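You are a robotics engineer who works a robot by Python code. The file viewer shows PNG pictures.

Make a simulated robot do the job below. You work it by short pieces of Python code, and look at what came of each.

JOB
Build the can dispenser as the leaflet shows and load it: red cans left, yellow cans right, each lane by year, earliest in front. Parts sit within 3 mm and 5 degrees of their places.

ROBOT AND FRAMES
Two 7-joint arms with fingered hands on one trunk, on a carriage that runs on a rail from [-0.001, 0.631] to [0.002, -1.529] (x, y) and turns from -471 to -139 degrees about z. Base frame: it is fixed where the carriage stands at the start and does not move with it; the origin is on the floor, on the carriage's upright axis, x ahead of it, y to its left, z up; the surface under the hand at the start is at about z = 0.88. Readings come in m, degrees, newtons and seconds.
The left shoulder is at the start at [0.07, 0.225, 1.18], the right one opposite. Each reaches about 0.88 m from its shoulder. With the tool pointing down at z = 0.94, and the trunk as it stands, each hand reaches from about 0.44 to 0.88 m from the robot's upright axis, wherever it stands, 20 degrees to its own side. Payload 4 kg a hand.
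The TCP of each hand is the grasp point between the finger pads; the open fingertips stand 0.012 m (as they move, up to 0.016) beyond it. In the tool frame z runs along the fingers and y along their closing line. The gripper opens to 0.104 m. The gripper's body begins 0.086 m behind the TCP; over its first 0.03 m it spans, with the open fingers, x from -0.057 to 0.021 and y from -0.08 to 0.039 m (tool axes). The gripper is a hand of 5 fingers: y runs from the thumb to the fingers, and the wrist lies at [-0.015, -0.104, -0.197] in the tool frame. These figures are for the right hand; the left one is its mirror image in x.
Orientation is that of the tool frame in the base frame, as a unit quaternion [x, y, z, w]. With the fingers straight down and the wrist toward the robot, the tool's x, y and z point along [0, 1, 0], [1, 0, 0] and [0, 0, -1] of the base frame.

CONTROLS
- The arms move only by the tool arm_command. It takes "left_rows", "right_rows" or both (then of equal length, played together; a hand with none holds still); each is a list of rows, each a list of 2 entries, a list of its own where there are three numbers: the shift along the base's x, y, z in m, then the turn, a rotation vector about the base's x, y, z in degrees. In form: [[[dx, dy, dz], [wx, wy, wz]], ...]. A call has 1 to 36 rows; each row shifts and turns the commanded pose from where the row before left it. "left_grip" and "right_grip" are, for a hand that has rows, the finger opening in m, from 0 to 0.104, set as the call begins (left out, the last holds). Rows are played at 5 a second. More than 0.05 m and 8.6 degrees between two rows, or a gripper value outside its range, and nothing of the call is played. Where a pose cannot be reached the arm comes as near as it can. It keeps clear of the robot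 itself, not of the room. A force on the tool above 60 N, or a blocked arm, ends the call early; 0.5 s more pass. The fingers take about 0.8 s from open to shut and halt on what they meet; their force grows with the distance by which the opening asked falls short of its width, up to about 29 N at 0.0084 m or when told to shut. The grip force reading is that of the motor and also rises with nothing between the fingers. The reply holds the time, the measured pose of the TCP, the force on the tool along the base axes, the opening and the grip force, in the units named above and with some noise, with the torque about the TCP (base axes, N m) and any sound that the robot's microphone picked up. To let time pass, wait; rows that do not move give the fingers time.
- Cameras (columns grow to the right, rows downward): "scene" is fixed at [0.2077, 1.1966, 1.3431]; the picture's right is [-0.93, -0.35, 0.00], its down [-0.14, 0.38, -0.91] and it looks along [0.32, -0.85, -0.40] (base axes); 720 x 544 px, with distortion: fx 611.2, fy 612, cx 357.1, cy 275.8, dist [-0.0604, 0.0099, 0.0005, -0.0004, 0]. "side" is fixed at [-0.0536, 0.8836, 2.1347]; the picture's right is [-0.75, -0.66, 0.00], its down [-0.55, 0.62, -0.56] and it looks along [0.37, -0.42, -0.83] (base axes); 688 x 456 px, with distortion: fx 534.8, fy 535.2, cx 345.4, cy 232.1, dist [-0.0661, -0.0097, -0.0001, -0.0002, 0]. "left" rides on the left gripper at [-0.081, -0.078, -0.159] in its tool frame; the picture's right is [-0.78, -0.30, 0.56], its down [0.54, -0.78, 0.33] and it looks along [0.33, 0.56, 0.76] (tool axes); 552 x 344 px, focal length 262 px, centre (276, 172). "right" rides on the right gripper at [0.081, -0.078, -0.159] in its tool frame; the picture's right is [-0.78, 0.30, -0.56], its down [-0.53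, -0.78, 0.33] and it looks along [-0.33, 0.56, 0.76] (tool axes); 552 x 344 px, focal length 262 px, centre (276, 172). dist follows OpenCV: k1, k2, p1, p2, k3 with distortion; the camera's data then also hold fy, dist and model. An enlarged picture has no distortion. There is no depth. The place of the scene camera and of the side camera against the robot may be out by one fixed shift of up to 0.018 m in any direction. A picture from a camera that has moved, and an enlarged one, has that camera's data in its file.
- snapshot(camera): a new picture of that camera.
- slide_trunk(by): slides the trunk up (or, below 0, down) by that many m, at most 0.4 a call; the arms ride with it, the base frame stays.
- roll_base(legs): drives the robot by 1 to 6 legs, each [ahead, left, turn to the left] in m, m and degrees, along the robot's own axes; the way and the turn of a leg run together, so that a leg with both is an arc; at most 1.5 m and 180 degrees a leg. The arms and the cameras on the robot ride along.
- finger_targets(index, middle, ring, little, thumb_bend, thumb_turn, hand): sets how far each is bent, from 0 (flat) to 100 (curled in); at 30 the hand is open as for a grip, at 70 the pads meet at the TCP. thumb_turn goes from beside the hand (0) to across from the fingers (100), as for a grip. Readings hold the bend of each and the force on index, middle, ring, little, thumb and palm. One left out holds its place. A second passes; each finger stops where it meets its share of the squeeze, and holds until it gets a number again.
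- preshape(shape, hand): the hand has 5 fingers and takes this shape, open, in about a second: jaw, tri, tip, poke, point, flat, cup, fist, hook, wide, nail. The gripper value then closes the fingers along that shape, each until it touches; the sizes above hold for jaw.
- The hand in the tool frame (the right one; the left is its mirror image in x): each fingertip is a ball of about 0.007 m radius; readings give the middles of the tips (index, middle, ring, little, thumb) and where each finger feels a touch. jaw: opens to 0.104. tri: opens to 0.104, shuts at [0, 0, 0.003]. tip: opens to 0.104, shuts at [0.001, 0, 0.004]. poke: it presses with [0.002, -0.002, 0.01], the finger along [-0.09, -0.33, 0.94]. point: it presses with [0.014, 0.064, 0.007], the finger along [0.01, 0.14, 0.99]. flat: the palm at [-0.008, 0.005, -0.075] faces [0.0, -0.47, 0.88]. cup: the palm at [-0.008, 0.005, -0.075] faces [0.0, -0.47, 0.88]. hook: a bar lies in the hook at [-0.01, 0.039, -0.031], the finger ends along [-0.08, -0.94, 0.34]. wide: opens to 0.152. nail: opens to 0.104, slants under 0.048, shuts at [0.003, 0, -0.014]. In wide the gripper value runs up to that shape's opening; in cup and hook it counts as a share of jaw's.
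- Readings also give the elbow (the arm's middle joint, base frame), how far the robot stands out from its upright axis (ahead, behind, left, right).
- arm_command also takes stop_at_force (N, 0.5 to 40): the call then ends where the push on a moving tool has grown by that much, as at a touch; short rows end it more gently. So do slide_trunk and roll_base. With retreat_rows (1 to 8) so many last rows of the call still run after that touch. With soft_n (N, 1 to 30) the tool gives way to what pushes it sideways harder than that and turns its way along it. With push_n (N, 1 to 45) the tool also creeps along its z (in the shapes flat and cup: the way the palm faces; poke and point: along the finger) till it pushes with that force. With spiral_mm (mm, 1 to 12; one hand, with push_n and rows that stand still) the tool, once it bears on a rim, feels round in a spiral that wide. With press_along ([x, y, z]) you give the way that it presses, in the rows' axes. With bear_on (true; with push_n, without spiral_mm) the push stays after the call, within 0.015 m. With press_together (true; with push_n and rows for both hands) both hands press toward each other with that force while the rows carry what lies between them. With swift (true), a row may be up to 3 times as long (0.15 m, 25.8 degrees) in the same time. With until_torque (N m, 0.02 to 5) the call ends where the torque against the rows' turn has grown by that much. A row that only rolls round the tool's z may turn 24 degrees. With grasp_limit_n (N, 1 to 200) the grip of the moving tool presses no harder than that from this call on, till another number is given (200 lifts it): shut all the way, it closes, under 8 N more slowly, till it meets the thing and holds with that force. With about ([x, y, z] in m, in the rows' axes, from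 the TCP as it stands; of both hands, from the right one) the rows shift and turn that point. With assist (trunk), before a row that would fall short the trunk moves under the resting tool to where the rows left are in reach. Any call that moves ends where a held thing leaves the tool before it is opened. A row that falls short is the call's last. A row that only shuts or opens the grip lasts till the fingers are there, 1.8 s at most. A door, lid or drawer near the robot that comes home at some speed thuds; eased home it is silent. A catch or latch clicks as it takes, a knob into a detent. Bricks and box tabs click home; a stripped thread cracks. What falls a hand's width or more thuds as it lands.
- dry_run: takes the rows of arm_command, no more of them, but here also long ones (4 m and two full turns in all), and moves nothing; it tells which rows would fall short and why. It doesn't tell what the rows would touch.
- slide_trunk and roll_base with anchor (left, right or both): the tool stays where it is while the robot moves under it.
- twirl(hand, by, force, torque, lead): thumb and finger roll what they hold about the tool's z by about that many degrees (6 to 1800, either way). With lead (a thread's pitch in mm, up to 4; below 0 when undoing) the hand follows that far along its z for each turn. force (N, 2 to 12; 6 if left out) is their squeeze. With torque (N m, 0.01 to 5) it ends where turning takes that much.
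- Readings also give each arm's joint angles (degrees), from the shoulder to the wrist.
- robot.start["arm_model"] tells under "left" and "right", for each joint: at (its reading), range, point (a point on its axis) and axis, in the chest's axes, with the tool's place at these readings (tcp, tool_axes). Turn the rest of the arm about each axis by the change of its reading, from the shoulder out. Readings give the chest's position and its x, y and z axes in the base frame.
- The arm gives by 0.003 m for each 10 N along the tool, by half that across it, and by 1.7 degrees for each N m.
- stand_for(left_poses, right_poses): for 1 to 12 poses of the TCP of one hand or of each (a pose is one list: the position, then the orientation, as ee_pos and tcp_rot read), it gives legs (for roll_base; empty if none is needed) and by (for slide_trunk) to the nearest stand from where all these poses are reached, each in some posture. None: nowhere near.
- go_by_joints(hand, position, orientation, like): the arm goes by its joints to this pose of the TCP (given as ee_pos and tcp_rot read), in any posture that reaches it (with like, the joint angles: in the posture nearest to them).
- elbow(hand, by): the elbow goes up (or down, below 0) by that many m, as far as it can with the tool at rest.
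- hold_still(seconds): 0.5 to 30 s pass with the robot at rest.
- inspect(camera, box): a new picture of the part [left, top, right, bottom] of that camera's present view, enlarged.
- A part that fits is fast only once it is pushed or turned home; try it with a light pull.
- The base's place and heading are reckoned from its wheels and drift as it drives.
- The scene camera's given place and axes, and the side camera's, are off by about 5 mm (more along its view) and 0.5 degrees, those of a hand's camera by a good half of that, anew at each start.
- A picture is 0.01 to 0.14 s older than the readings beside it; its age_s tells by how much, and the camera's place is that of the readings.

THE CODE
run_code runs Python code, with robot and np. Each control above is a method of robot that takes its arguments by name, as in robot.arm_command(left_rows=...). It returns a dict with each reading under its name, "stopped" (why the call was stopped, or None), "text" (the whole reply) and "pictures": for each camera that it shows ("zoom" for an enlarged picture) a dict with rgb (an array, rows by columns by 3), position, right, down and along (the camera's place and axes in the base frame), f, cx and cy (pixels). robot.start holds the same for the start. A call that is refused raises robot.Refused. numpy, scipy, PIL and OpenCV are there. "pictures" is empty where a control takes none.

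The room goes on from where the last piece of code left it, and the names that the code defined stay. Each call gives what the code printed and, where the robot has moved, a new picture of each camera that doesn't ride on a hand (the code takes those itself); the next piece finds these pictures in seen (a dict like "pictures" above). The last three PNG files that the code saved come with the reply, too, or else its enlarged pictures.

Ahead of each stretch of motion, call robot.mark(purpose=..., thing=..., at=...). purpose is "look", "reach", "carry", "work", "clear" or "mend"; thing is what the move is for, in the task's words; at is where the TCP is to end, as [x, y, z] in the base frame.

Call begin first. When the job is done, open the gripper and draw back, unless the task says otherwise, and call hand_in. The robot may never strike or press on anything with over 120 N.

Request:
begin()

```text
The code runs in /workdir/runs/start0.
clock: 0.0
left_ee_pos: [0.3894, 0.4888, 1.1274]
left_tcp_rot: [0.707, 0.707, 0.0, 0.0]
left_contact_force: [-0.6, 1.2, 0.3]
left_moment: [-0.01, 0.02, -0.01]
left_gripper_width: 0.1036
left_grasp_force: 0.1
left_shape: jaw
left_bend: [30.0, 30.0, 30.0, 30.0, 30.0, 97.0]
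left_finger forces: [0.1, 0.0, 0.1, 0.0, 0.0, 0.0]
left_fingertips: [[-0.0055, 0.0577, 0.0029], [0.0112, 0.059, 0.0042], [0.0286, 0.0599, 0.0002], [0.0434, 0.0577, -0.0193], [-0.0003, -0.0588, 0.0016]]
left_joint angles: [-3.5, 71.6, 49.1, 116.7, 80.6, -102.4, 12.6]
left_elbow: [0.0777, 0.5499, 1.0846]
right_ee_pos: [0.5228, 0.0413, 1.1352]
right_tcp_rot: [0.707, 0.707, 0.0, 0.0]
right_contact_force: [0.1, 0.2, 0.0]
right_moment: [0.03, 0.0, 0.02]
right_gripper_width: 0.1035
right_grasp_force: 0.0
right_shape: jaw
right_bend: [30.0, 30.0, 30.0, 30.0, 30.0, 97.0]
right_finger forces: [0.1, 0.0, 0.1, 0.0, 0.1, 0.1]
right_fingertips: [[0.0063, 0.0584, 0.0023], [-0.0109, 0.0594, 0.004], [-0.028, 0.0591, -0.0002], [-0.0426, 0.0573, -0.0202], [0.0001, -0.0583, 0.0024]]
right_joint angles: [99.0, 12.5, -73.6, 99.9, -115.9, 103.2, -99.6]
right_elbow: [0.4021, -0.2809, 1.2371]
trunk travel left (down, up): [-0.675, 0.265]
robot x, y, heading: [-0.0012, -0.0009, 0.0]
stands out: [0.599, 0.228, 0.852, 1.749]
chest position: [-0.0002, 0.0, 1.18]
chest axes: [[1.0, 0.0, 0.0], [0.0, 1.0, 0.0], [0.0, 0.0, 1.0]]
at 0 s; pictures: scene, side
```

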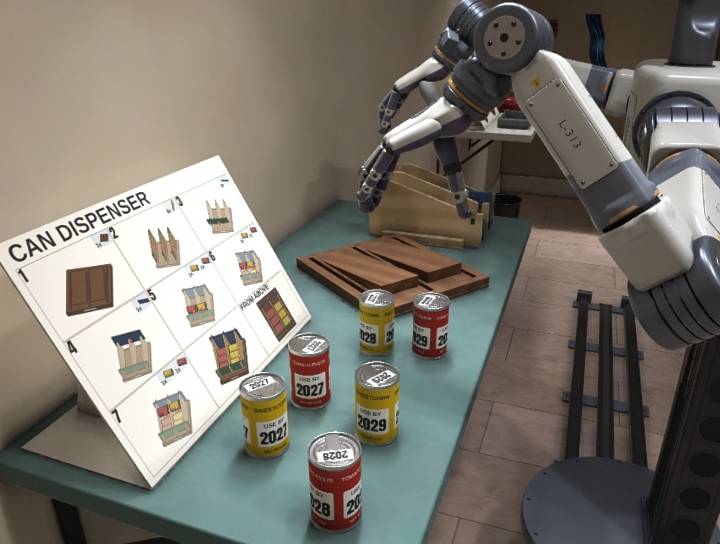

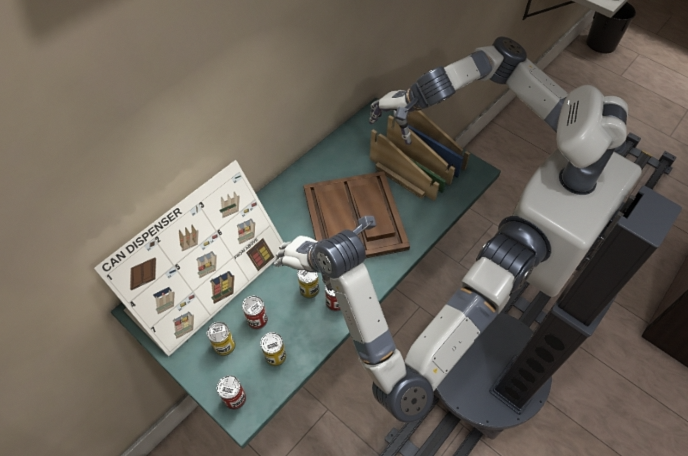

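```python
from PIL import Image
import numpy as np
print(robot.start.keys())
print(robot.start["arm_model"])
def sv(p,name):
    Image.fromarray(np.asarray(p['rgb']).astype(np.uint8)).save(name)
r=robot.inspect(camera="scene", box=[0,150,160,330]); sv(r['pictures']['zoom'],'a.png'); print(r['text'])
r=robot.inspect(camera="scene", box=[130,150,320,350]); sv(r['pictures']['zoom'],'b.png')
r=robot.inspect(camera="scene", box=[60,280,290,490]); sv(r['pictures']['zoom'],'c.png')
print({k:(v if k!='rgb' else v.shape) for k,v in r['pictures']['zoom'].items()})
```

```text
dict_keys(['stopped', 'text', 'clock', 'left_ee_pos', 'left_tcp_rot', 'left_contact_force', 'left_moment', 'left_gripper_width', 'left_grasp_force', 'left_shape', 'left_bend', 'left_finger forces', 'left_fingertips', 'left_joint angles', 'left_elbow', 'right_ee_pos', 'right_tcp_rot', 'right_contact_force', 'right_moment', 'right_gripper_width', 'right_grasp_force', 'right_shape', 'right_bend', 'right_finger forces', 'right_fingertips', 'right_joint angles', 'right_elbow', 'trunk travel left (down, up)', 'robot x, y, heading', 'stands out', 'chest position', 'chest axes', 'pictures', 'arm_model'])
{'left': {'at': [-3.53, 71.59, 49.08, 116.69, 80.57, -102.38, 12.58], 'range': [[-66.0, 170.0], [-23.0, 147.0], [-147.0, 147.0], [2.0, 144.0], [-164.0, 164.0], [-115.0, 115.0], [-172.0, 172.0]], 'point': [[0.07, 0.155, 0.0], [0.07, 0.225, 0.0], [0.068, 0.3218, -0.0322], [0.0773, 0.5524, -0.0937], [0.148, 0.5497, -0.017], [0.2856, 0.5033, 0.1452], [0.3187, 0.5033, 0.1012]], 'axis': [[0.0, -1.0, 0.0], [0.9981, 0.0, -0.0615], [0.0194, -0.9488, 0.3152], [0.716, -0.2069, -0.6668], [-0.6322, 0.213, -0.745], [-0.1747, -0.9759, -0.1307], [-0.6018, 0.0008, 0.7986]], 'slides': [False, False, False, False, False, False, False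], 'tcp': [0.39, 0.4882, -0.0521], 'tool_axes': [[0.0009, 1.0, -0.0003], [1.0, -0.0009, 0.0], [0.0, -0.0003, -1.0]]}, 'right': {'at': [98.96, 12.47, -73.56, 99.89, -115.94, 103.25, -99.64], 'range': [[-66.0, 170.0], [-23.0, 147.0], [-147.0, 147.0], [2.0, 144.0], [-164.0, 164.0], [-115.0, 115.0], [-172.0, 172.0]], 'point': [[0.07, -0.155, 0.0], [0.07, -0.225, 0.0], [0.1684, -0.247, 0.0155], [0.4011, -0.2797, 0.058], [0.4199, -0.1824, 0.0908], [0.4182, 0.0264, 0.152], [0.4513, 0.0264, 0.1081]], 'axis': [[0.0, -1.0, 0.0], [0.1558, 0.0, -0.9878], [0.9645, -0.2159, 0.1521], [-0.2098, -0.2764, 0.9379], [-0.0076, 0.9596, 0.2811], [-0.7874, 0.1675, -0.5932], [0.6017, -0.0001, -0.7987]], 'slides': [False, False, False, False, False, False, False], 'tcp': [0.5226, 0.0414, -0.0453], 'tool_axes': [[0.0001, 1.0, 0.0], [1.0, -0.0001, -0.0002], [-0.0002, 0.0, -1.0]]}}
2.97 times; it has an f, cx and cy of its own
{'position': array([0.2077, 1.1966, 1.3431]), 'right': array([-0.9349, -0.3549,  0.    ]), 'down': array([-0.1437,  0.3785, -0.9144]), 'along': array([ 0.3245, -0.8549, -0.4048]), 'f': 1560.1, 'cx': 832.6, 'cy': -10.7, 'age_s': 0.088, 'rgb': (546, 720, 3)}
at 0 s; pictures: a.png, b.png, c.png
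```

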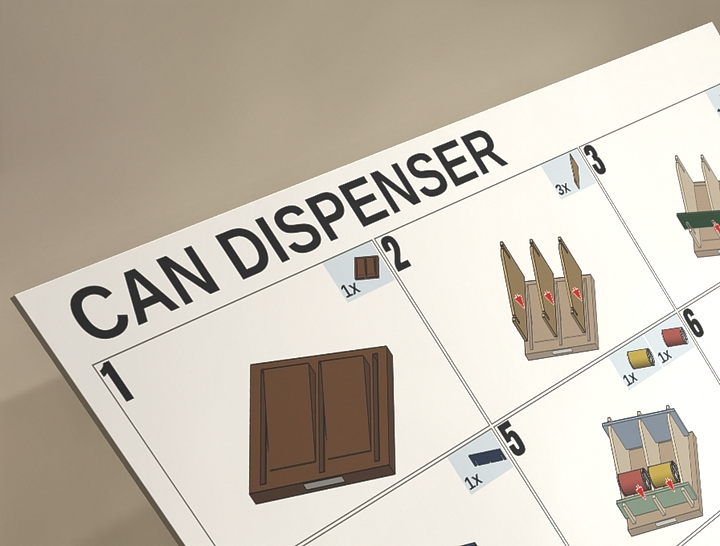

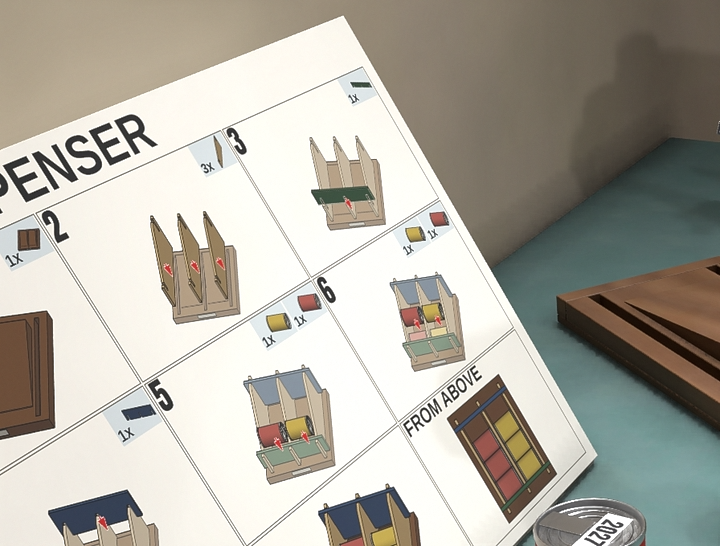

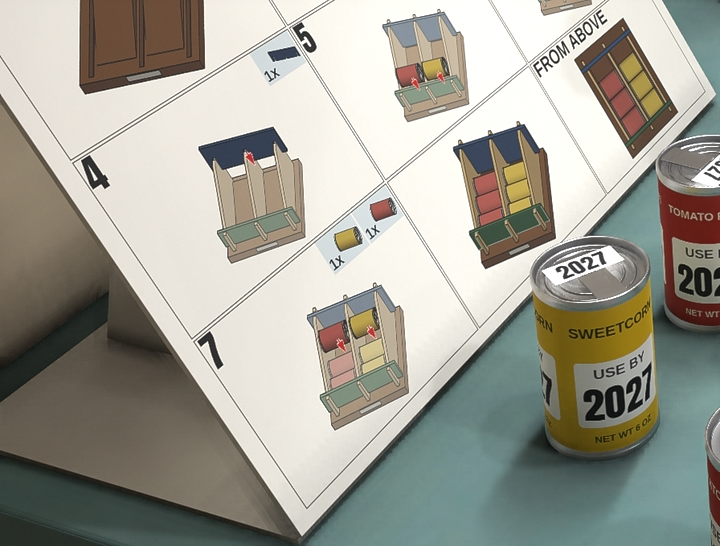

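```python
import cv2
def zoom(cam,box,name=None):
    p=robot.inspect(camera=cam,box=list(box))['pictures']['zoom']
    if name: sv(p,name)
    return p
def ray(p,u,v):
    d=np.array(p['along'])+np.array(p['right'])*(u-p['cx'])/p['f']+np.array(p['down'])*(v-p['cy'])/p.get('fy',p['f'])
    if 'dist' in p:
        K=np.array([[p['f'],0,p['cx']],[0,p.get('fy',p['f']),p['cy']],[0,0,1]])
        x,y=cv2.undistortPoints(np.array([[[u,v]]],float),K,np.array(p['dist'],float))[0,0]
        d=np.array(p['along'])+np.array(p['right'])*x+np.array(p['down'])*y
    return np.array(p['position'],float), d/np.linalg.norm(d)
def onz(p,u,v,z):
    o,d=ray(p,u,v); return o+d*(z-o[2])/d[2]
def proj(p,X):
    X=np.atleast_2d(np.array(X,float))-np.array(p['position'])
    x=X@np.array(p['right']);y=X@np.array(p['down']);z=X@np.array(p['along'])
    x=x/z;y=y/z
    if 'dist' in p:
        k1,k2,p1,p2,k3=p['dist'];r2=x*x+y*y;c=1+k1*r2+k2*r2**2+k3*r2**3
        x,y=x*c+2*p1*x*y+p2*(r2+2*x*x),y*c+p1*(r2+2*y*y)+2*p2*x*y
    return np.stack([p['cx']+p['f']*x,p['cy']+p.get('fy',p['f'])*y],1)
def tri(obs):
    A=np.zeros((3,3));b=np.zeros(3);rs=[]
    for p,u,v in obs:
        o,d=ray(p,u,v);M=np.eye(3)-np.outer(d,d);A+=M;b+=M@o;rs.append((o,M))
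    X=np.linalg.solve(A,b)
    return X,[round(float(np.linalg.norm(M@(X-o))),4) for o,M in rs]
np.set_printoptions(precision=4,suppress=True)
zoom('scene',[120,195,210,285],'a.png')
zoom('scene',[180,175,270,265],'b.png')
zoom('scene',[85,295,175,385],'c.png')
print({k:(v if k!='rgb' else v.shape) for k,v in robot.start['pictures']['scene'].items()})
```

```text
{'position': array([0.2077, 1.1966, 1.3431]), 'right': array([-0.9349, -0.3549,  0.    ]), 'down': array([-0.1437,  0.3785, -0.9144]), 'along': array([ 0.3245, -0.8549, -0.4048]), 'f': 611.2, 'cx': 357.1, 'cy': 275.8, 'fy': 612.0, 'dist': array([-0.0604,  0.0099,  0.0005, -0.0004,  0.    ]), 'model': 'radial', 'age_s': 0.088, 'rgb': (544, 720, 3)}
at 0 s; pictures: a.png, b.png, c.png
```

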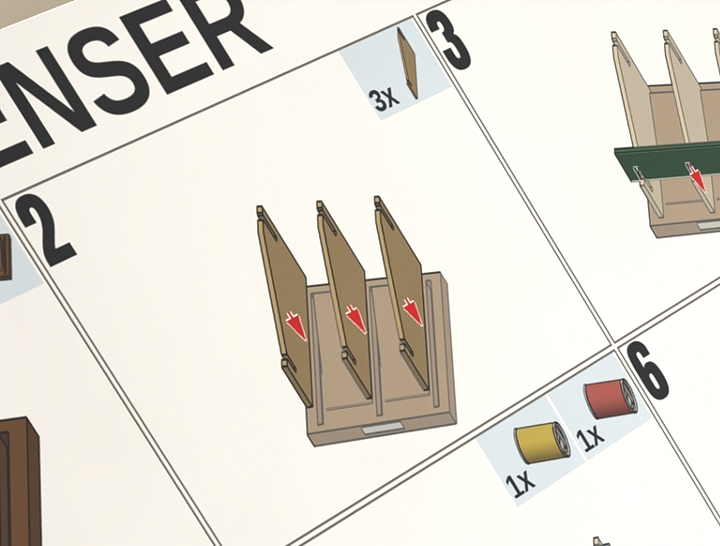

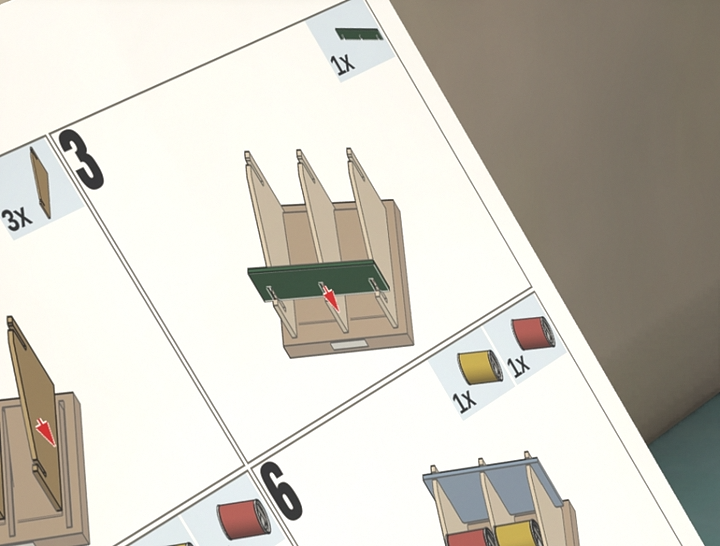

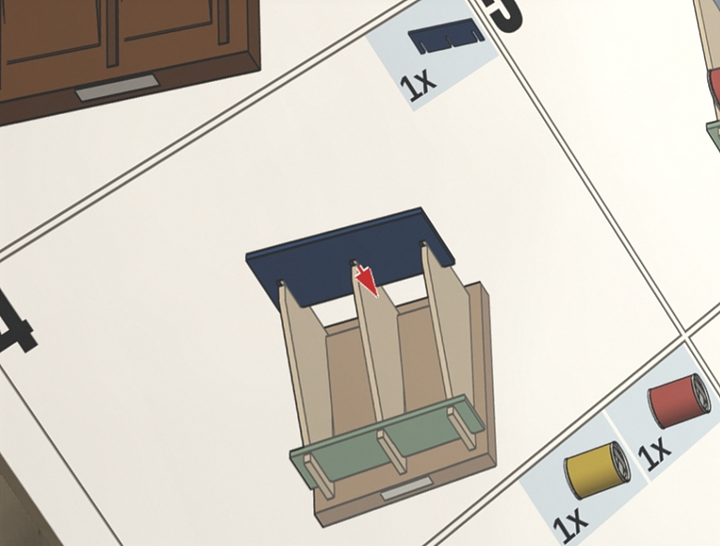

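```python
zoom('scene',[185,310,275,400],'a.png')
zoom('scene',[230,270,320,360],'b.png')
zoom('scene',[45,240,135,330],'c.png')
```

```text
at 0 s; pictures: a.png, b.png, c.png
```

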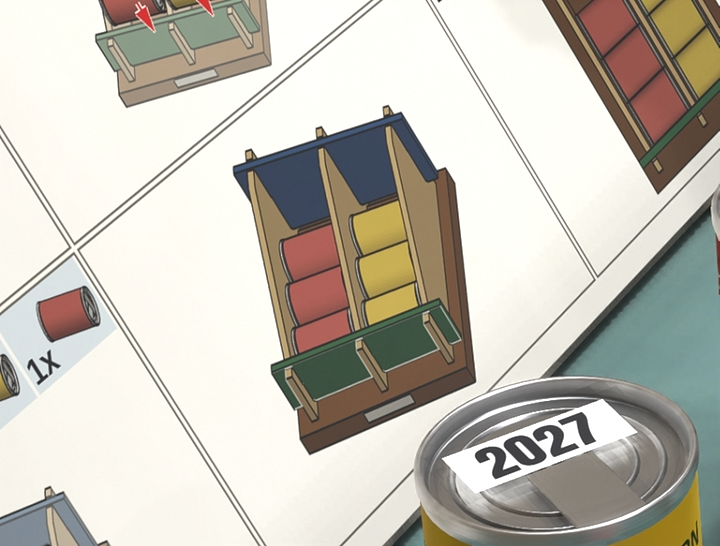

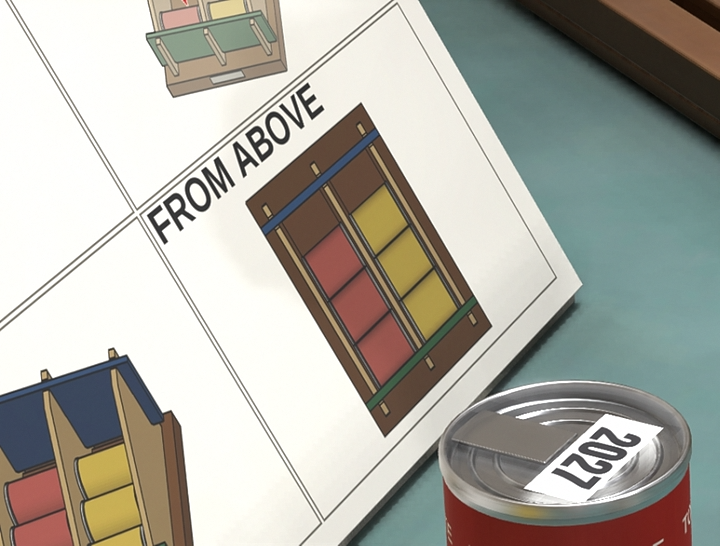

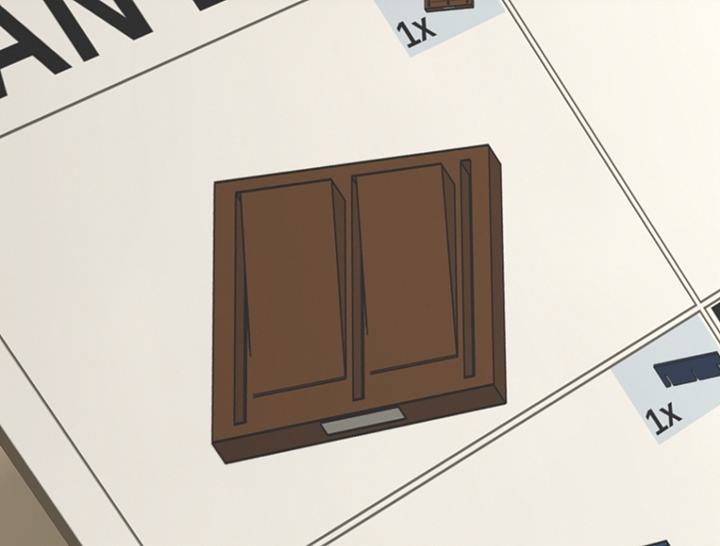

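```python
Z1=zoom('scene',[280,150,520,330],'a.png')
Z2=zoom('side',[290,150,430,275],'b.png')
Z3=zoom('side',[355,95,485,210],'c.png')
```

```text
at 0 s; pictures: a.png, b.png, c.png
```

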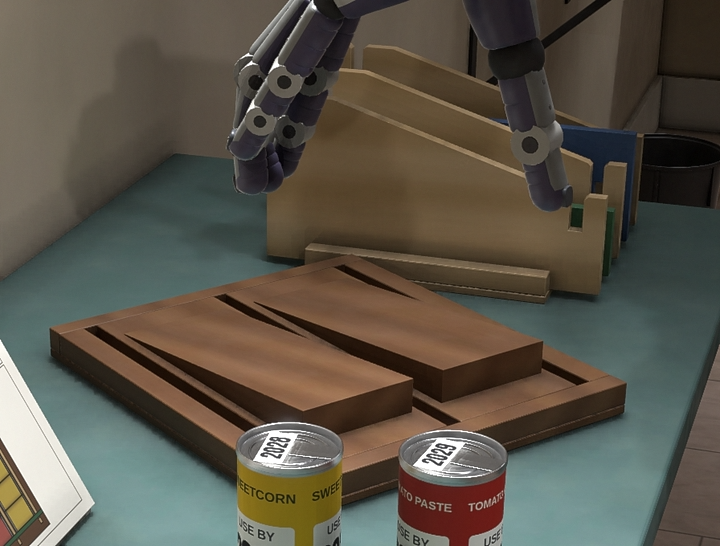

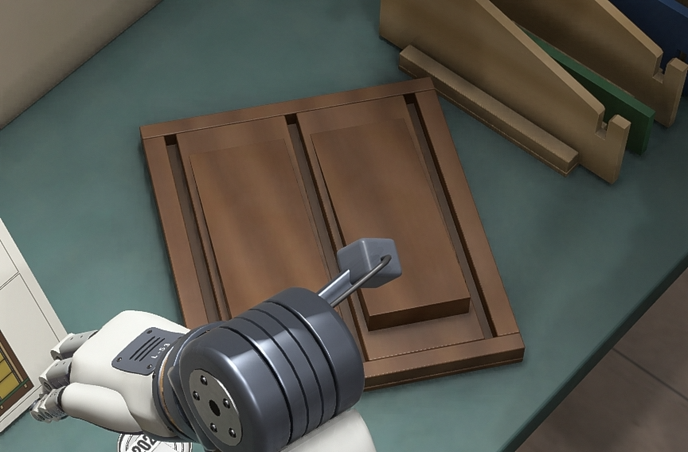

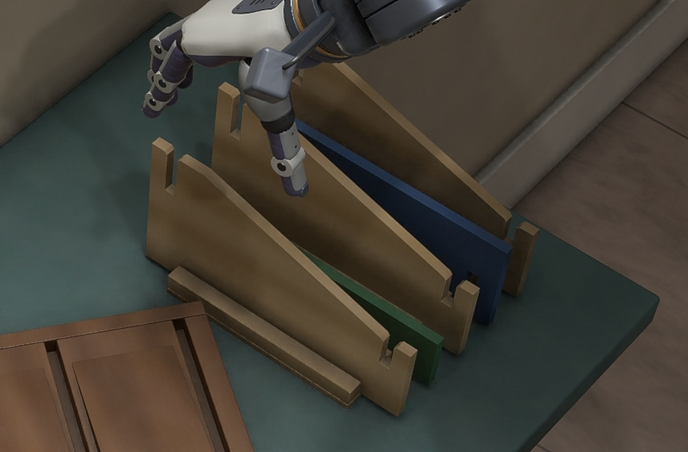

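```python
def snap(cam,name=None,scale=1):
    p=robot.snapshot(camera=cam)['pictures'][cam]
    if name:
        im=Image.fromarray(np.asarray(p['rgb']).astype(np.uint8))
        if scale!=1: im=im.resize((int(im.width*scale),int(im.height*scale)),Image.LANCZOS)
        im.save(name)
    return p
L0=snap('left','a.png',2); R0=snap('right','b.png',2)
for p in (L0,R0): print({k:(v if k!='rgb' else v.shape) for k,v in p.items()})
```

```text
{'position': array([0.3107, 0.408 , 1.2859]), 'right': array([-0.2966, -0.777 , -0.5553]), 'down': array([-0.7766,  0.5347, -0.3333]), 'along': array([ 0.5558,  0.3324, -0.762 ]), 'f': 261.6, 'cx': 276.0, 'cy': 172.0, 'age_s': 0.033, 'rgb': (344, 552, 3)}
{'position': array([0.445 , 0.1231, 1.2946]), 'right': array([ 0.2951, -0.7765,  0.5567]), 'down': array([-0.7774, -0.5339, -0.3325]), 'along': array([ 0.5555, -0.3347, -0.7613]), 'f': 261.6, 'cx': 276.0, 'cy': 172.0, 'age_s': 0.028, 'rgb': (344, 552, 3)}
at 0 s; pictures: a.png, b.png
```

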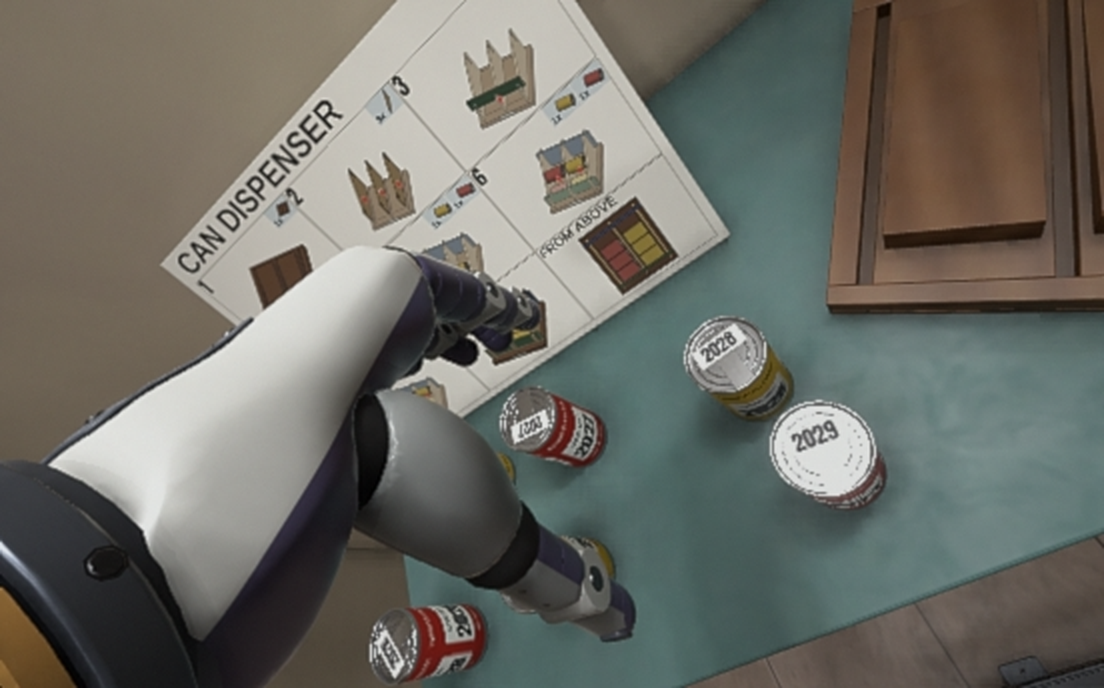

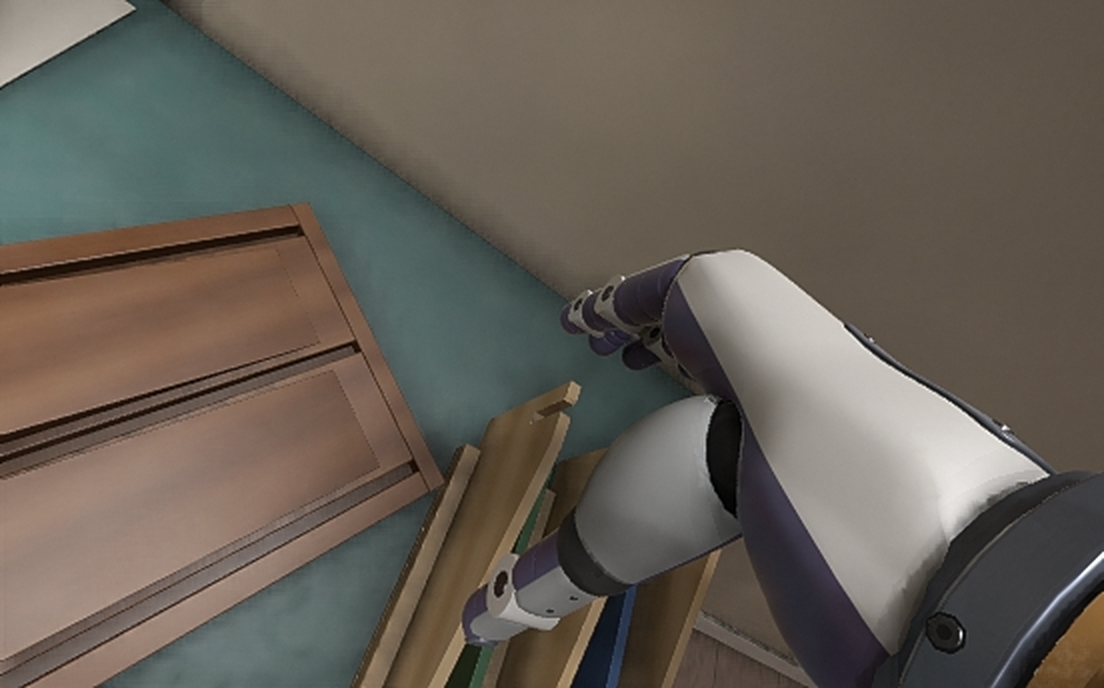

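```python
ZR1=zoom('right',[0,80,240,344],'a.png')
ZL1=zoom('left',[392,0,552,170],'b.png')
ZR2=zoom('right',[160,170,380,344],'c.png')
for p in (ZR1,ZL1,ZR2): print({k:(v if k!='rgb' else v.shape) for k,v in p.items()})
```

```text
{'position': array([0.445 , 0.1231, 1.2946]), 'right': array([ 0.2951, -0.7765,  0.5567]), 'down': array([-0.7774, -0.5339, -0.3325]), 'along': array([ 0.5555, -0.3347, -0.7613]), 'f': 340.8, 'cx': 359.6, 'cy': 119.9, 'age_s': 0.028, 'rgb': (344, 552, 3)}
{'position': array([0.3107, 0.408 , 1.2859]), 'right': array([-0.2966, -0.777 , -0.5553]), 'down': array([-0.7766,  0.5347, -0.3333]), 'along': array([ 0.5558,  0.3324, -0.762 ]), 'f': 529.3, 'cx': -6.5, 'cy': 348.0, 'age_s': 0.033, 'rgb': (344, 552, 3)}
{'position': array([0.445 , 0.1231, 1.2946]), 'right': array([ 0.2951, -0.7765,  0.5567]), 'down': array([-0.7774, -0.5339, -0.3325]), 'along': array([ 0.5555, -0.3347, -0.7613]), 'f': 517.1, 'cx': 287.9, 'cy': 4.0, 'age_s': 0.028, 'rgb': (344, 552, 3)}
at 0 s; pictures: a.png, b.png, c.png
```

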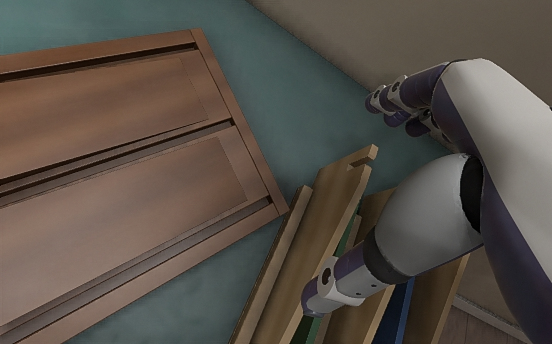

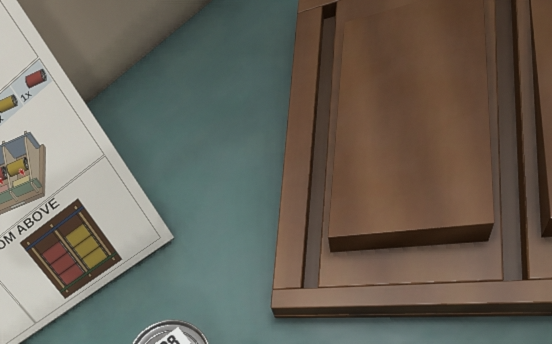

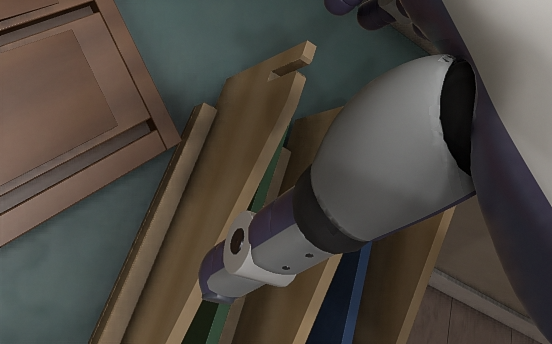

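```python
print('A',tri([(Z1,50,331),(Z2,140,127),(ZR1,200,28)]))
print('A',tri([(Z1,50,331),(Z2,140,127)]))
print('B',tri([(Z1,354,256),(Z2,431,77),(ZR1,289,211)]))
print('B',tri([(Z1,354,256),(Z2,431,77)]))
print('C',tri([(Z1,626,381),(Z2,522,347)]))
for z in (0.89,0.9,0.905):
    print(z,onz(Z1,50,331,z),onz(Z2,140,127,z),onz(ZR1,200,28,z))
    print(z,onz(Z1,354,256,z),onz(Z2,431,77,z),onz(ZR1,289,211,z))
    print(z,onz(Z1,626,381,z),onz(Z2,522,347,z), onz(ZL1,271,308,z))
ZA=zoom('scene',[290,225,400,308],'a.png')
ZB=zoom('scene',[390,230,500,313],'b.png')
ZC=zoom('scene',[360,150,510,263],'c.png')
```

```text
A (array([0.7162, 0.198 , 0.8874]), [0.0022, 0.0002, 0.0022])
A (array([0.7159, 0.197 , 0.886 ]), [0.001, 0.001])
B (array([ 0.5681, -0.0084,  0.8865]), [0.0011, 0.003, 0.0031])
B (array([ 0.5673, -0.0031,  0.8895]), [0.0002, 0.0002])
C (array([0.3422, 0.1658, 0.8952]), [0.0001, 0.0001])
0.89 [0.7101 0.2064 0.89  ] [0.7146 0.1992 0.89  ] [0.7171 0.1981 0.89  ]
0.89 [ 0.5667 -0.0016  0.89  ] [ 0.5673 -0.0027  0.89  ] [ 0.5651 -0.0096  0.89  ]
0.89 [0.3439 0.1538 0.89  ] [0.3437 0.1629 0.89  ] [0.4875 0.3636 0.89  ]
0.9 [0.699  0.2282 0.9   ] [0.7084 0.2047 0.9   ] [0.7103 0.1963 0.9   ]
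0.9 [0.5587 0.0249 0.9   ] [0.5623 0.0044 0.9   ] [ 0.5621 -0.0063  0.9   ]
0.9 [0.3409 0.1768 0.9   ] [0.3405 0.1686 0.9   ] [0.483  0.3647 0.9   ]
0.905 [0.6935 0.2392 0.905 ] [0.7053 0.2075 0.905 ] [0.707  0.1954 0.905 ]
0.905 [0.5548 0.0381 0.905 ] [0.5598 0.0079 0.905 ] [ 0.5606 -0.0046  0.905 ]
0.905 [0.3394 0.1883 0.905 ] [0.3389 0.1715 0.905 ] [0.4808 0.3652 0.905 ]
at 0 s; pictures: a.png, b.png, c.png
```

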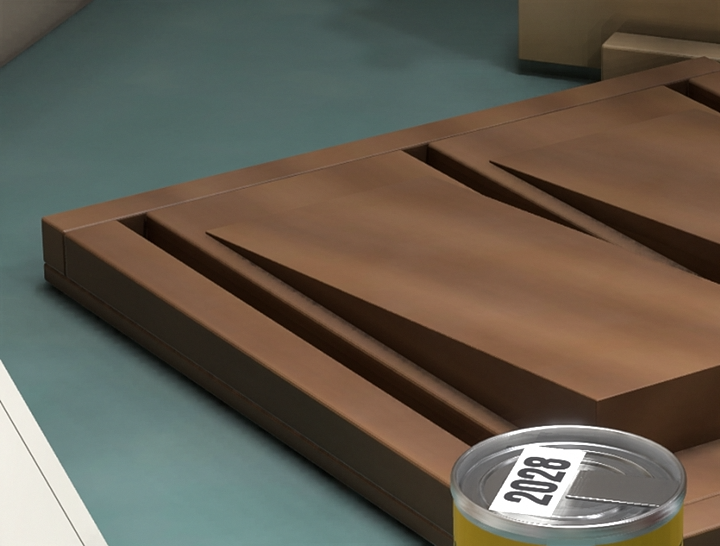

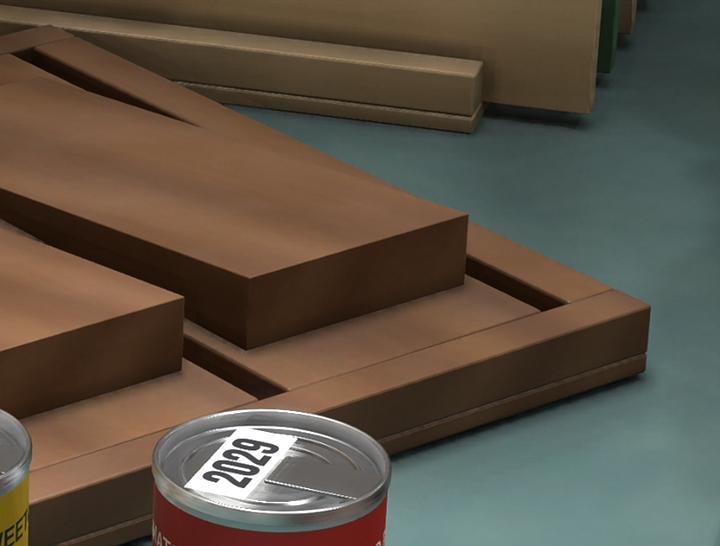

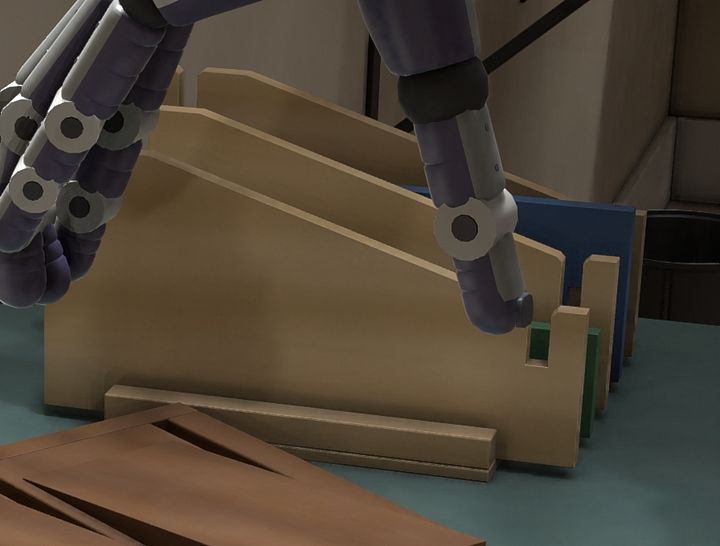

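```python
SA=zoom('side',[295,160,395,226],'a.png')
SB=zoom('side',[340,200,430,262],'b.png')
SC=zoom('side',[360,120,450,205],'c.png')
```

```text
at 0 s; pictures: a.png, b.png, c.png
```

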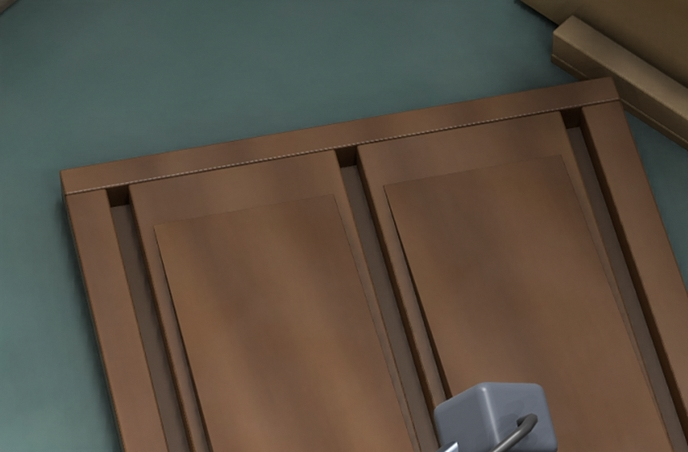

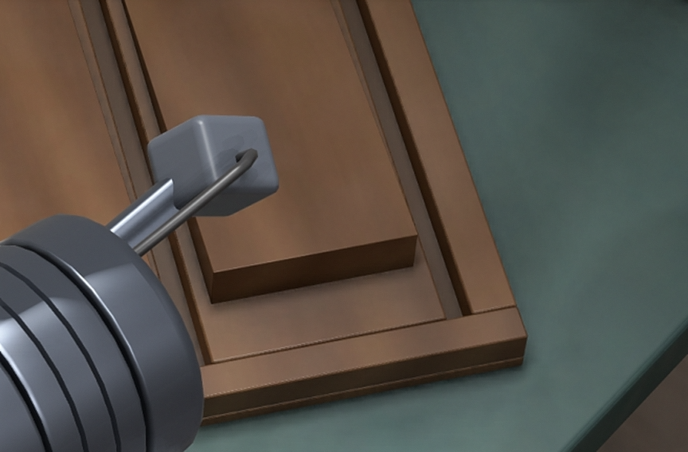

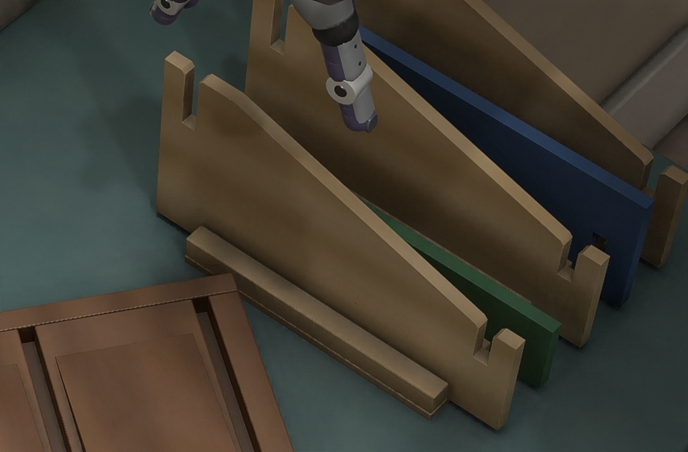

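```python
SD=zoom('side',[400,130,490,200],'a.png')
SE=zoom('side',[362,95,452,155],'b.png')
RA=zoom('right',[80,90,240,260],'c.png')
```

```text
at 0 s; pictures: a.png, b.png, c.png
```

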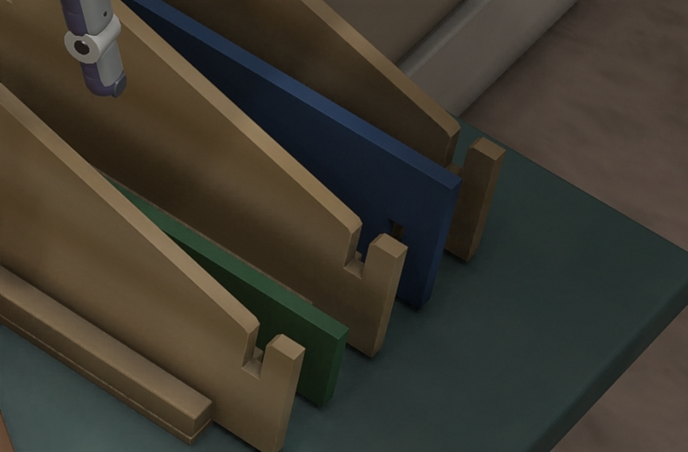

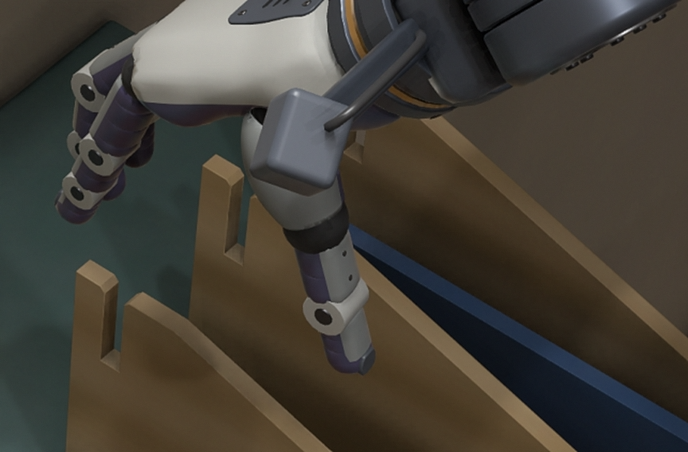

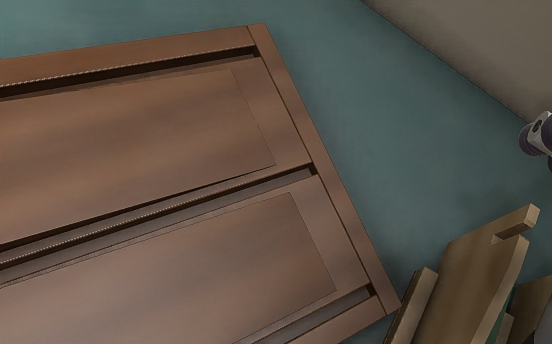

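```python
import time
from scipy.optimize import least_squares
from scipy.spatial.transform import Rotation as Rot
def corr(p,c):
    q=dict(p); R=Rot.from_rotvec(np.radians(c[3:6])).as_matrix()
    q['position']=np.array(p['position'])+c[:3]/1000
    M=np.array([p['right'],p['down'],p['along']],float)
    U,_,Vt=np.linalg.svd(M);M=U@Vt
    for k,v in zip(('right','down','along'),M): q[k]=R@v
    return q
# base frame: u to the front, v to the left of u (A side is +v)
names=['x','y','z','th','L','W','gl','pitch','gw','rw','rf','rb','rh']
b0=np.array([0.528,0.18,0.892,-36.5,0.29,0.25,0.26,0.104,0.011,0.082,0.1,-0.1,0.025])
def bp(b,u,v,w=0):
    t=np.radians(b[3]);return np.array([b[0]+u*np.cos(t)-v*np.sin(t),b[1]+u*np.sin(t)+v*np.cos(t),b[2]+w])
def bpts(b):
    x,y,z,th,L,W,gl,pi,gw,rw,rf,rb,rh=b
    P={'A':(L/2,W/2,0),'B':(L/2,-W/2,0),'C':(-L/2,-W/2,0),'D':(-L/2,W/2,0)}
    for i,vc in ((1,pi),(2,0),(3,-pi)):
        for e,u in (('f',gl/2),('b',-gl/2)):
            P[f'g{i}{e}l']=(u,vc+gw/2,0);P[f'g{i}{e}r']=(u,vc-gw/2,0)
    for i,vc in ((1,pi/2),(2,-pi/2)):
        for s,v in (('l',vc+rw/2),('r',vc-rw/2)):
            P[f'r{i}f{s}']=(rf,v,0);P[f'r{i}t{s}']=(rb,v,rh);P[f'r{i}b{s}']=(rb,v,0)
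    return {k:bp(b,*v) for k,v in P.items()}
OBS=[(SA,'side',dict(A=(61,171),B=(611,77),g1fl=(106,189),g1fr=(129,185),g2fl=(336,150),g2fr=(357,146),g3fl=(561,111),g3fr=(582,107),r1fl=(153,226),r1fr=(334,195),r2fl=(384,186),r2fr=(562,155))),
(SB,'side',dict(C=(527,334),g3bl=(446,319),r2tl=(214,272),r2tr=(417,235),r2bl=(211,304),r2br=(415,266))),
(ZA,'scene',dict(A=(42,218),g1fl=(118,219),g1fr=(147,212),g2fl=(403,149),g2fr=(428,144),g3fl=(665,85),g3fr=(688,80),r1fl=(205,233),r2fl=(489,163),r1tl=(598,402))),
(ZB,'scene',dict(C=(650,305),B=(50,26),g3bl=(541,311),g3br=(570,303),g2bl=(258,399),g2br=(289,391),r2tl=(248,278),r2tr=(468,214),r2bl=(246,349),r2br=(465,284),r1tr=(184,297),r1br=(181,371))),
(RA,'right',dict(A=(264,24),g1fl=(255,45),g1fr=(260,56),g2fl=(313,162),g2fr=(319,174),g3fl=(370,283),g3fr=(377,295),B=(401,305),r1fl=(231,68),r1fr=(275,165),r2fl=(290,193),r2fr=(336,291))),
(ZL1,'left',dict(g1bl=(302,288),g1br=(319,287),g1fl=(322,6),g1fr=(336,2),g2bl=(503,281),g2br=(522,280),r1tl=(328,236),r1tr=(494,223),r1bl=(330,251),r1br=(489,241),D=(271,308)))]
cams=['scene','side','right','left']
def res(x,show=False):
    b=x[:13];C={c:x[13+6*i:19+6*i] for i,c in enumerate(cams)};sh=x[37:40]
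    P=bpts(b);r=[]
    for p,c,o in OBS:
        cc=C[c].copy()
        if c in('scene','side'): cc[:3]+=sh
        q=corr(p,cc)
        for k,uv in o.items():
            e=proj(q,P[k])[0]-np.array(uv);r+=list(e/1.0)
            if show and np.abs(e).max()>1.5: print(c,k,e)
    for c in cams:
        s=(5,0.5) if c in('scene','side') else (2,0.25)
        r+=list(C[c][:3]/s[0])+list(C[c][3:]/s[1])
    r+=list(sh/8)
    return np.array(r)
s=least_squares(res,np.r_[b0,np.zeros(27)],x_scale='jac',loss='soft_l1')
res(s.x,True);print(dict(zip(names,s.x[:13].round(4))));print(s.x[13:37].reshape(4,6),s.x[37:])
cov=np.linalg.inv(s.jac.T@s.jac);print(np.sqrt(np.diag(cov))[:13])
B=s.x[:13].copy();CC={c:s.x[13+6*i:19+6*i].copy() for i,c in enumerate(cams)}
for c in('scene','side'):CC[c][:3]+=s.x[37:40]
```

```text
side C [-0.1433  1.7595]
side r2br [-1.6281  0.1904]
scene A [ 2.0224 -0.8954]
scene r1tl [-1.7192 -1.1879]
scene g3bl [ 2.0806 -0.2577]
scene g2bl [ 2.5469 -0.2916]
scene r2bl [-0.8828  2.1424]
scene r2br [-1.6031  1.0404]
right g2fr [-1.5769 -0.2587]
right r1fl [-0.2623  1.6168]
right r1fr [1.5608 0.15  ]
left g1br [-1.5102  0.1138]
left g2br [ 5.1545 -0.6486]
{'x': np.float64(0.5223), 'y': np.float64(0.1788), 'z': np.float64(0.9005), 'th': np.float64(-36.0804), 'L': np.float64(0.2797), 'W': np.float64(0.2495), 'gl': np.float64(0.2513), 'pitch': np.float64(0.1024), 'gw': np.float64(0.0099), 'rw': np.float64(0.0801), 'rf': np.float64(0.1008), 'rb': np.float64(-0.0997), 'rh': np.float64(0.0218)}
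[[ 0.2422  2.6592  3.4589  0.1635 -0.3403 -0.3601]
 [-1.7423 -1.225  -0.3777 -0.1261  0.0138 -0.0145]
 [-0.1974  0.9824 -0.8966  0.0512  0.0917  0.1056]
 [ 0.4307 -1.2617  0.4331 -0.1126  0.1379 -0.0751]] [-4.0208  3.1921 10.3002]
[0.0022 0.0023 0.0033 0.1791 0.002  0.0017 0.0017 0.0007 0.0002 0.0006
 0.0007 0.0007 0.0003]
at 0 s; pictures: none, as the robot has not moved
```

```python
SIZE={'scene':(720,544),'side':(688,456),'left':(552,344),'right':(552,344)}
def mosaic(cam,box,k=6,name=None,gamma=1.0):
    """sharp pinhole picture of box at k times"""
    Wd,Hd=SIZE[cam];tw,th=Wd/k,Hd/k
    l,t,r,b=box
    nx=max(1,int(np.ceil((r-l-tw*0.06)/(tw*0.88))));ny=max(1,int(np.ceil((b-t-th*0.06)/(th*0.88))))
    tiles=[]
    for i in range(nx):
        for j in range(ny):
            cx=(l+r)/2 if nx==1 else l+tw*0.47+(r-l-tw*0.94)*i/(nx-1)
            cy=(t+b)/2 if ny==1 else t+th*0.47+(b-t-th*0.94)*j/(ny-1)
            x0=int(round(min(max(cx-tw/2,0),Wd-tw)));y0=int(round(min(max(cy-th/2,0),Hd-th)))
            tiles.append(zoom(cam,[x0,y0,min(Wd,int(round(x0+tw))),min(Hd,int(round(y0+th)))]))
    f=tiles[0]['f']
    x0=min(-p['cx']/p['f'] for p in tiles);y0=min(-p['cy']/p['f'] for p in tiles)
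    x1=max((p['rgb'].shape[1]-p['cx'])/p['f'] for p in tiles);y1=max((p['rgb'].shape[0]-p['cy'])/p['f'] for p in tiles)
    W_,H_=int((x1-x0)*f),int((y1-y0)*f);cx,cy=-x0*f,-y0*f
    acc=np.zeros((H_,W_,3),np.float32);ws=np.zeros((H_,W_),np.float32)
    for p in tiles:
        s=f/p['f'];M=np.array([[s,0,cx-s*p['cx']],[0,s,cy-s*p['cy']]])
        im=np.asarray(p['rgb']).astype(np.float32);h,w=im.shape[:2]
        wt=np.minimum.outer(np.minimum(np.arange(h)+1,h-np.arange(h)),np.minimum(np.arange(w)+1,w-np.arange(w))).astype(np.float32)
        a=cv2.warpAffine(im,M,(W_,H_),flags=cv2.INTER_CUBIC,borderMode=cv2.BORDER_REPLICATE);w2=cv2.warpAffine(wt,M,(W_,H_))
        acc+=a*w2[...,None];ws+=w2
    q={k_:tiles[0][k_] for k_ in('position','right','down','along')}
    q.update(f=f,cx=cx,cy=cy,rgb=np.clip(acc/np.maximum(ws,1e-6)[...,None],0,255).astype(np.uint8),cam=cam)
    if name: show(q,name,gamma=gamma)
    return q
def show(q,name,gamma=1.0,segs=None,pts=None,crop=None,scale=1):
    im=np.asarray(q['rgb']).astype(np.float32)
    im=(255*(im/255)**gamma).astype(np.uint8)
    ox,oy=0,0
    if crop is not None:
        ox,oy=crop[:2];im=im[crop[1]:crop[3],crop[0]:crop[2]]
    if scale!=1: im=cv2.resize(im,None,fx=scale,fy=scale,interpolation=cv2.INTER_CUBIC)
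    im=np.ascontiguousarray(im)
    T=lambda uv:((uv-np.array([ox,oy])+0.5)*scale-0.5)
    if segs is not None:
        for a,b in segs:
            uv=T(proj(q,np.linspace(a,b,8)))
            if np.abs(uv).max()<1e4: cv2.polylines(im,[np.round(uv*16).astype(np.int32)],False,(0,255,255),1,cv2.LINE_AA,4)
    if pts is not None:
        for uv in T(proj(q,pts)):
            if np.abs(uv).max()<1e4: cv2.circle(im,tuple(np.round(uv*16).astype(int).tolist()),32,(255,0,0),1,cv2.LINE_AA,4)
    Image.fromarray(im).save(name)
MS=mosaic('side',[360,100,480,205],6,'a.png',0.7)
MC=mosaic('scene',[360,150,500,255],6,'b.png',0.7)
MR=mosaic('right',[170,180,370,344],5,'c.png',0.7)
print(MS['rgb'].shape,MC['rgb'].shape,MR['rgb'].shape)
```

```text
(647, 760, 3) (667, 888, 3) (827, 1030, 3)
at 0 s; pictures: a.png, b.png, c.png
```

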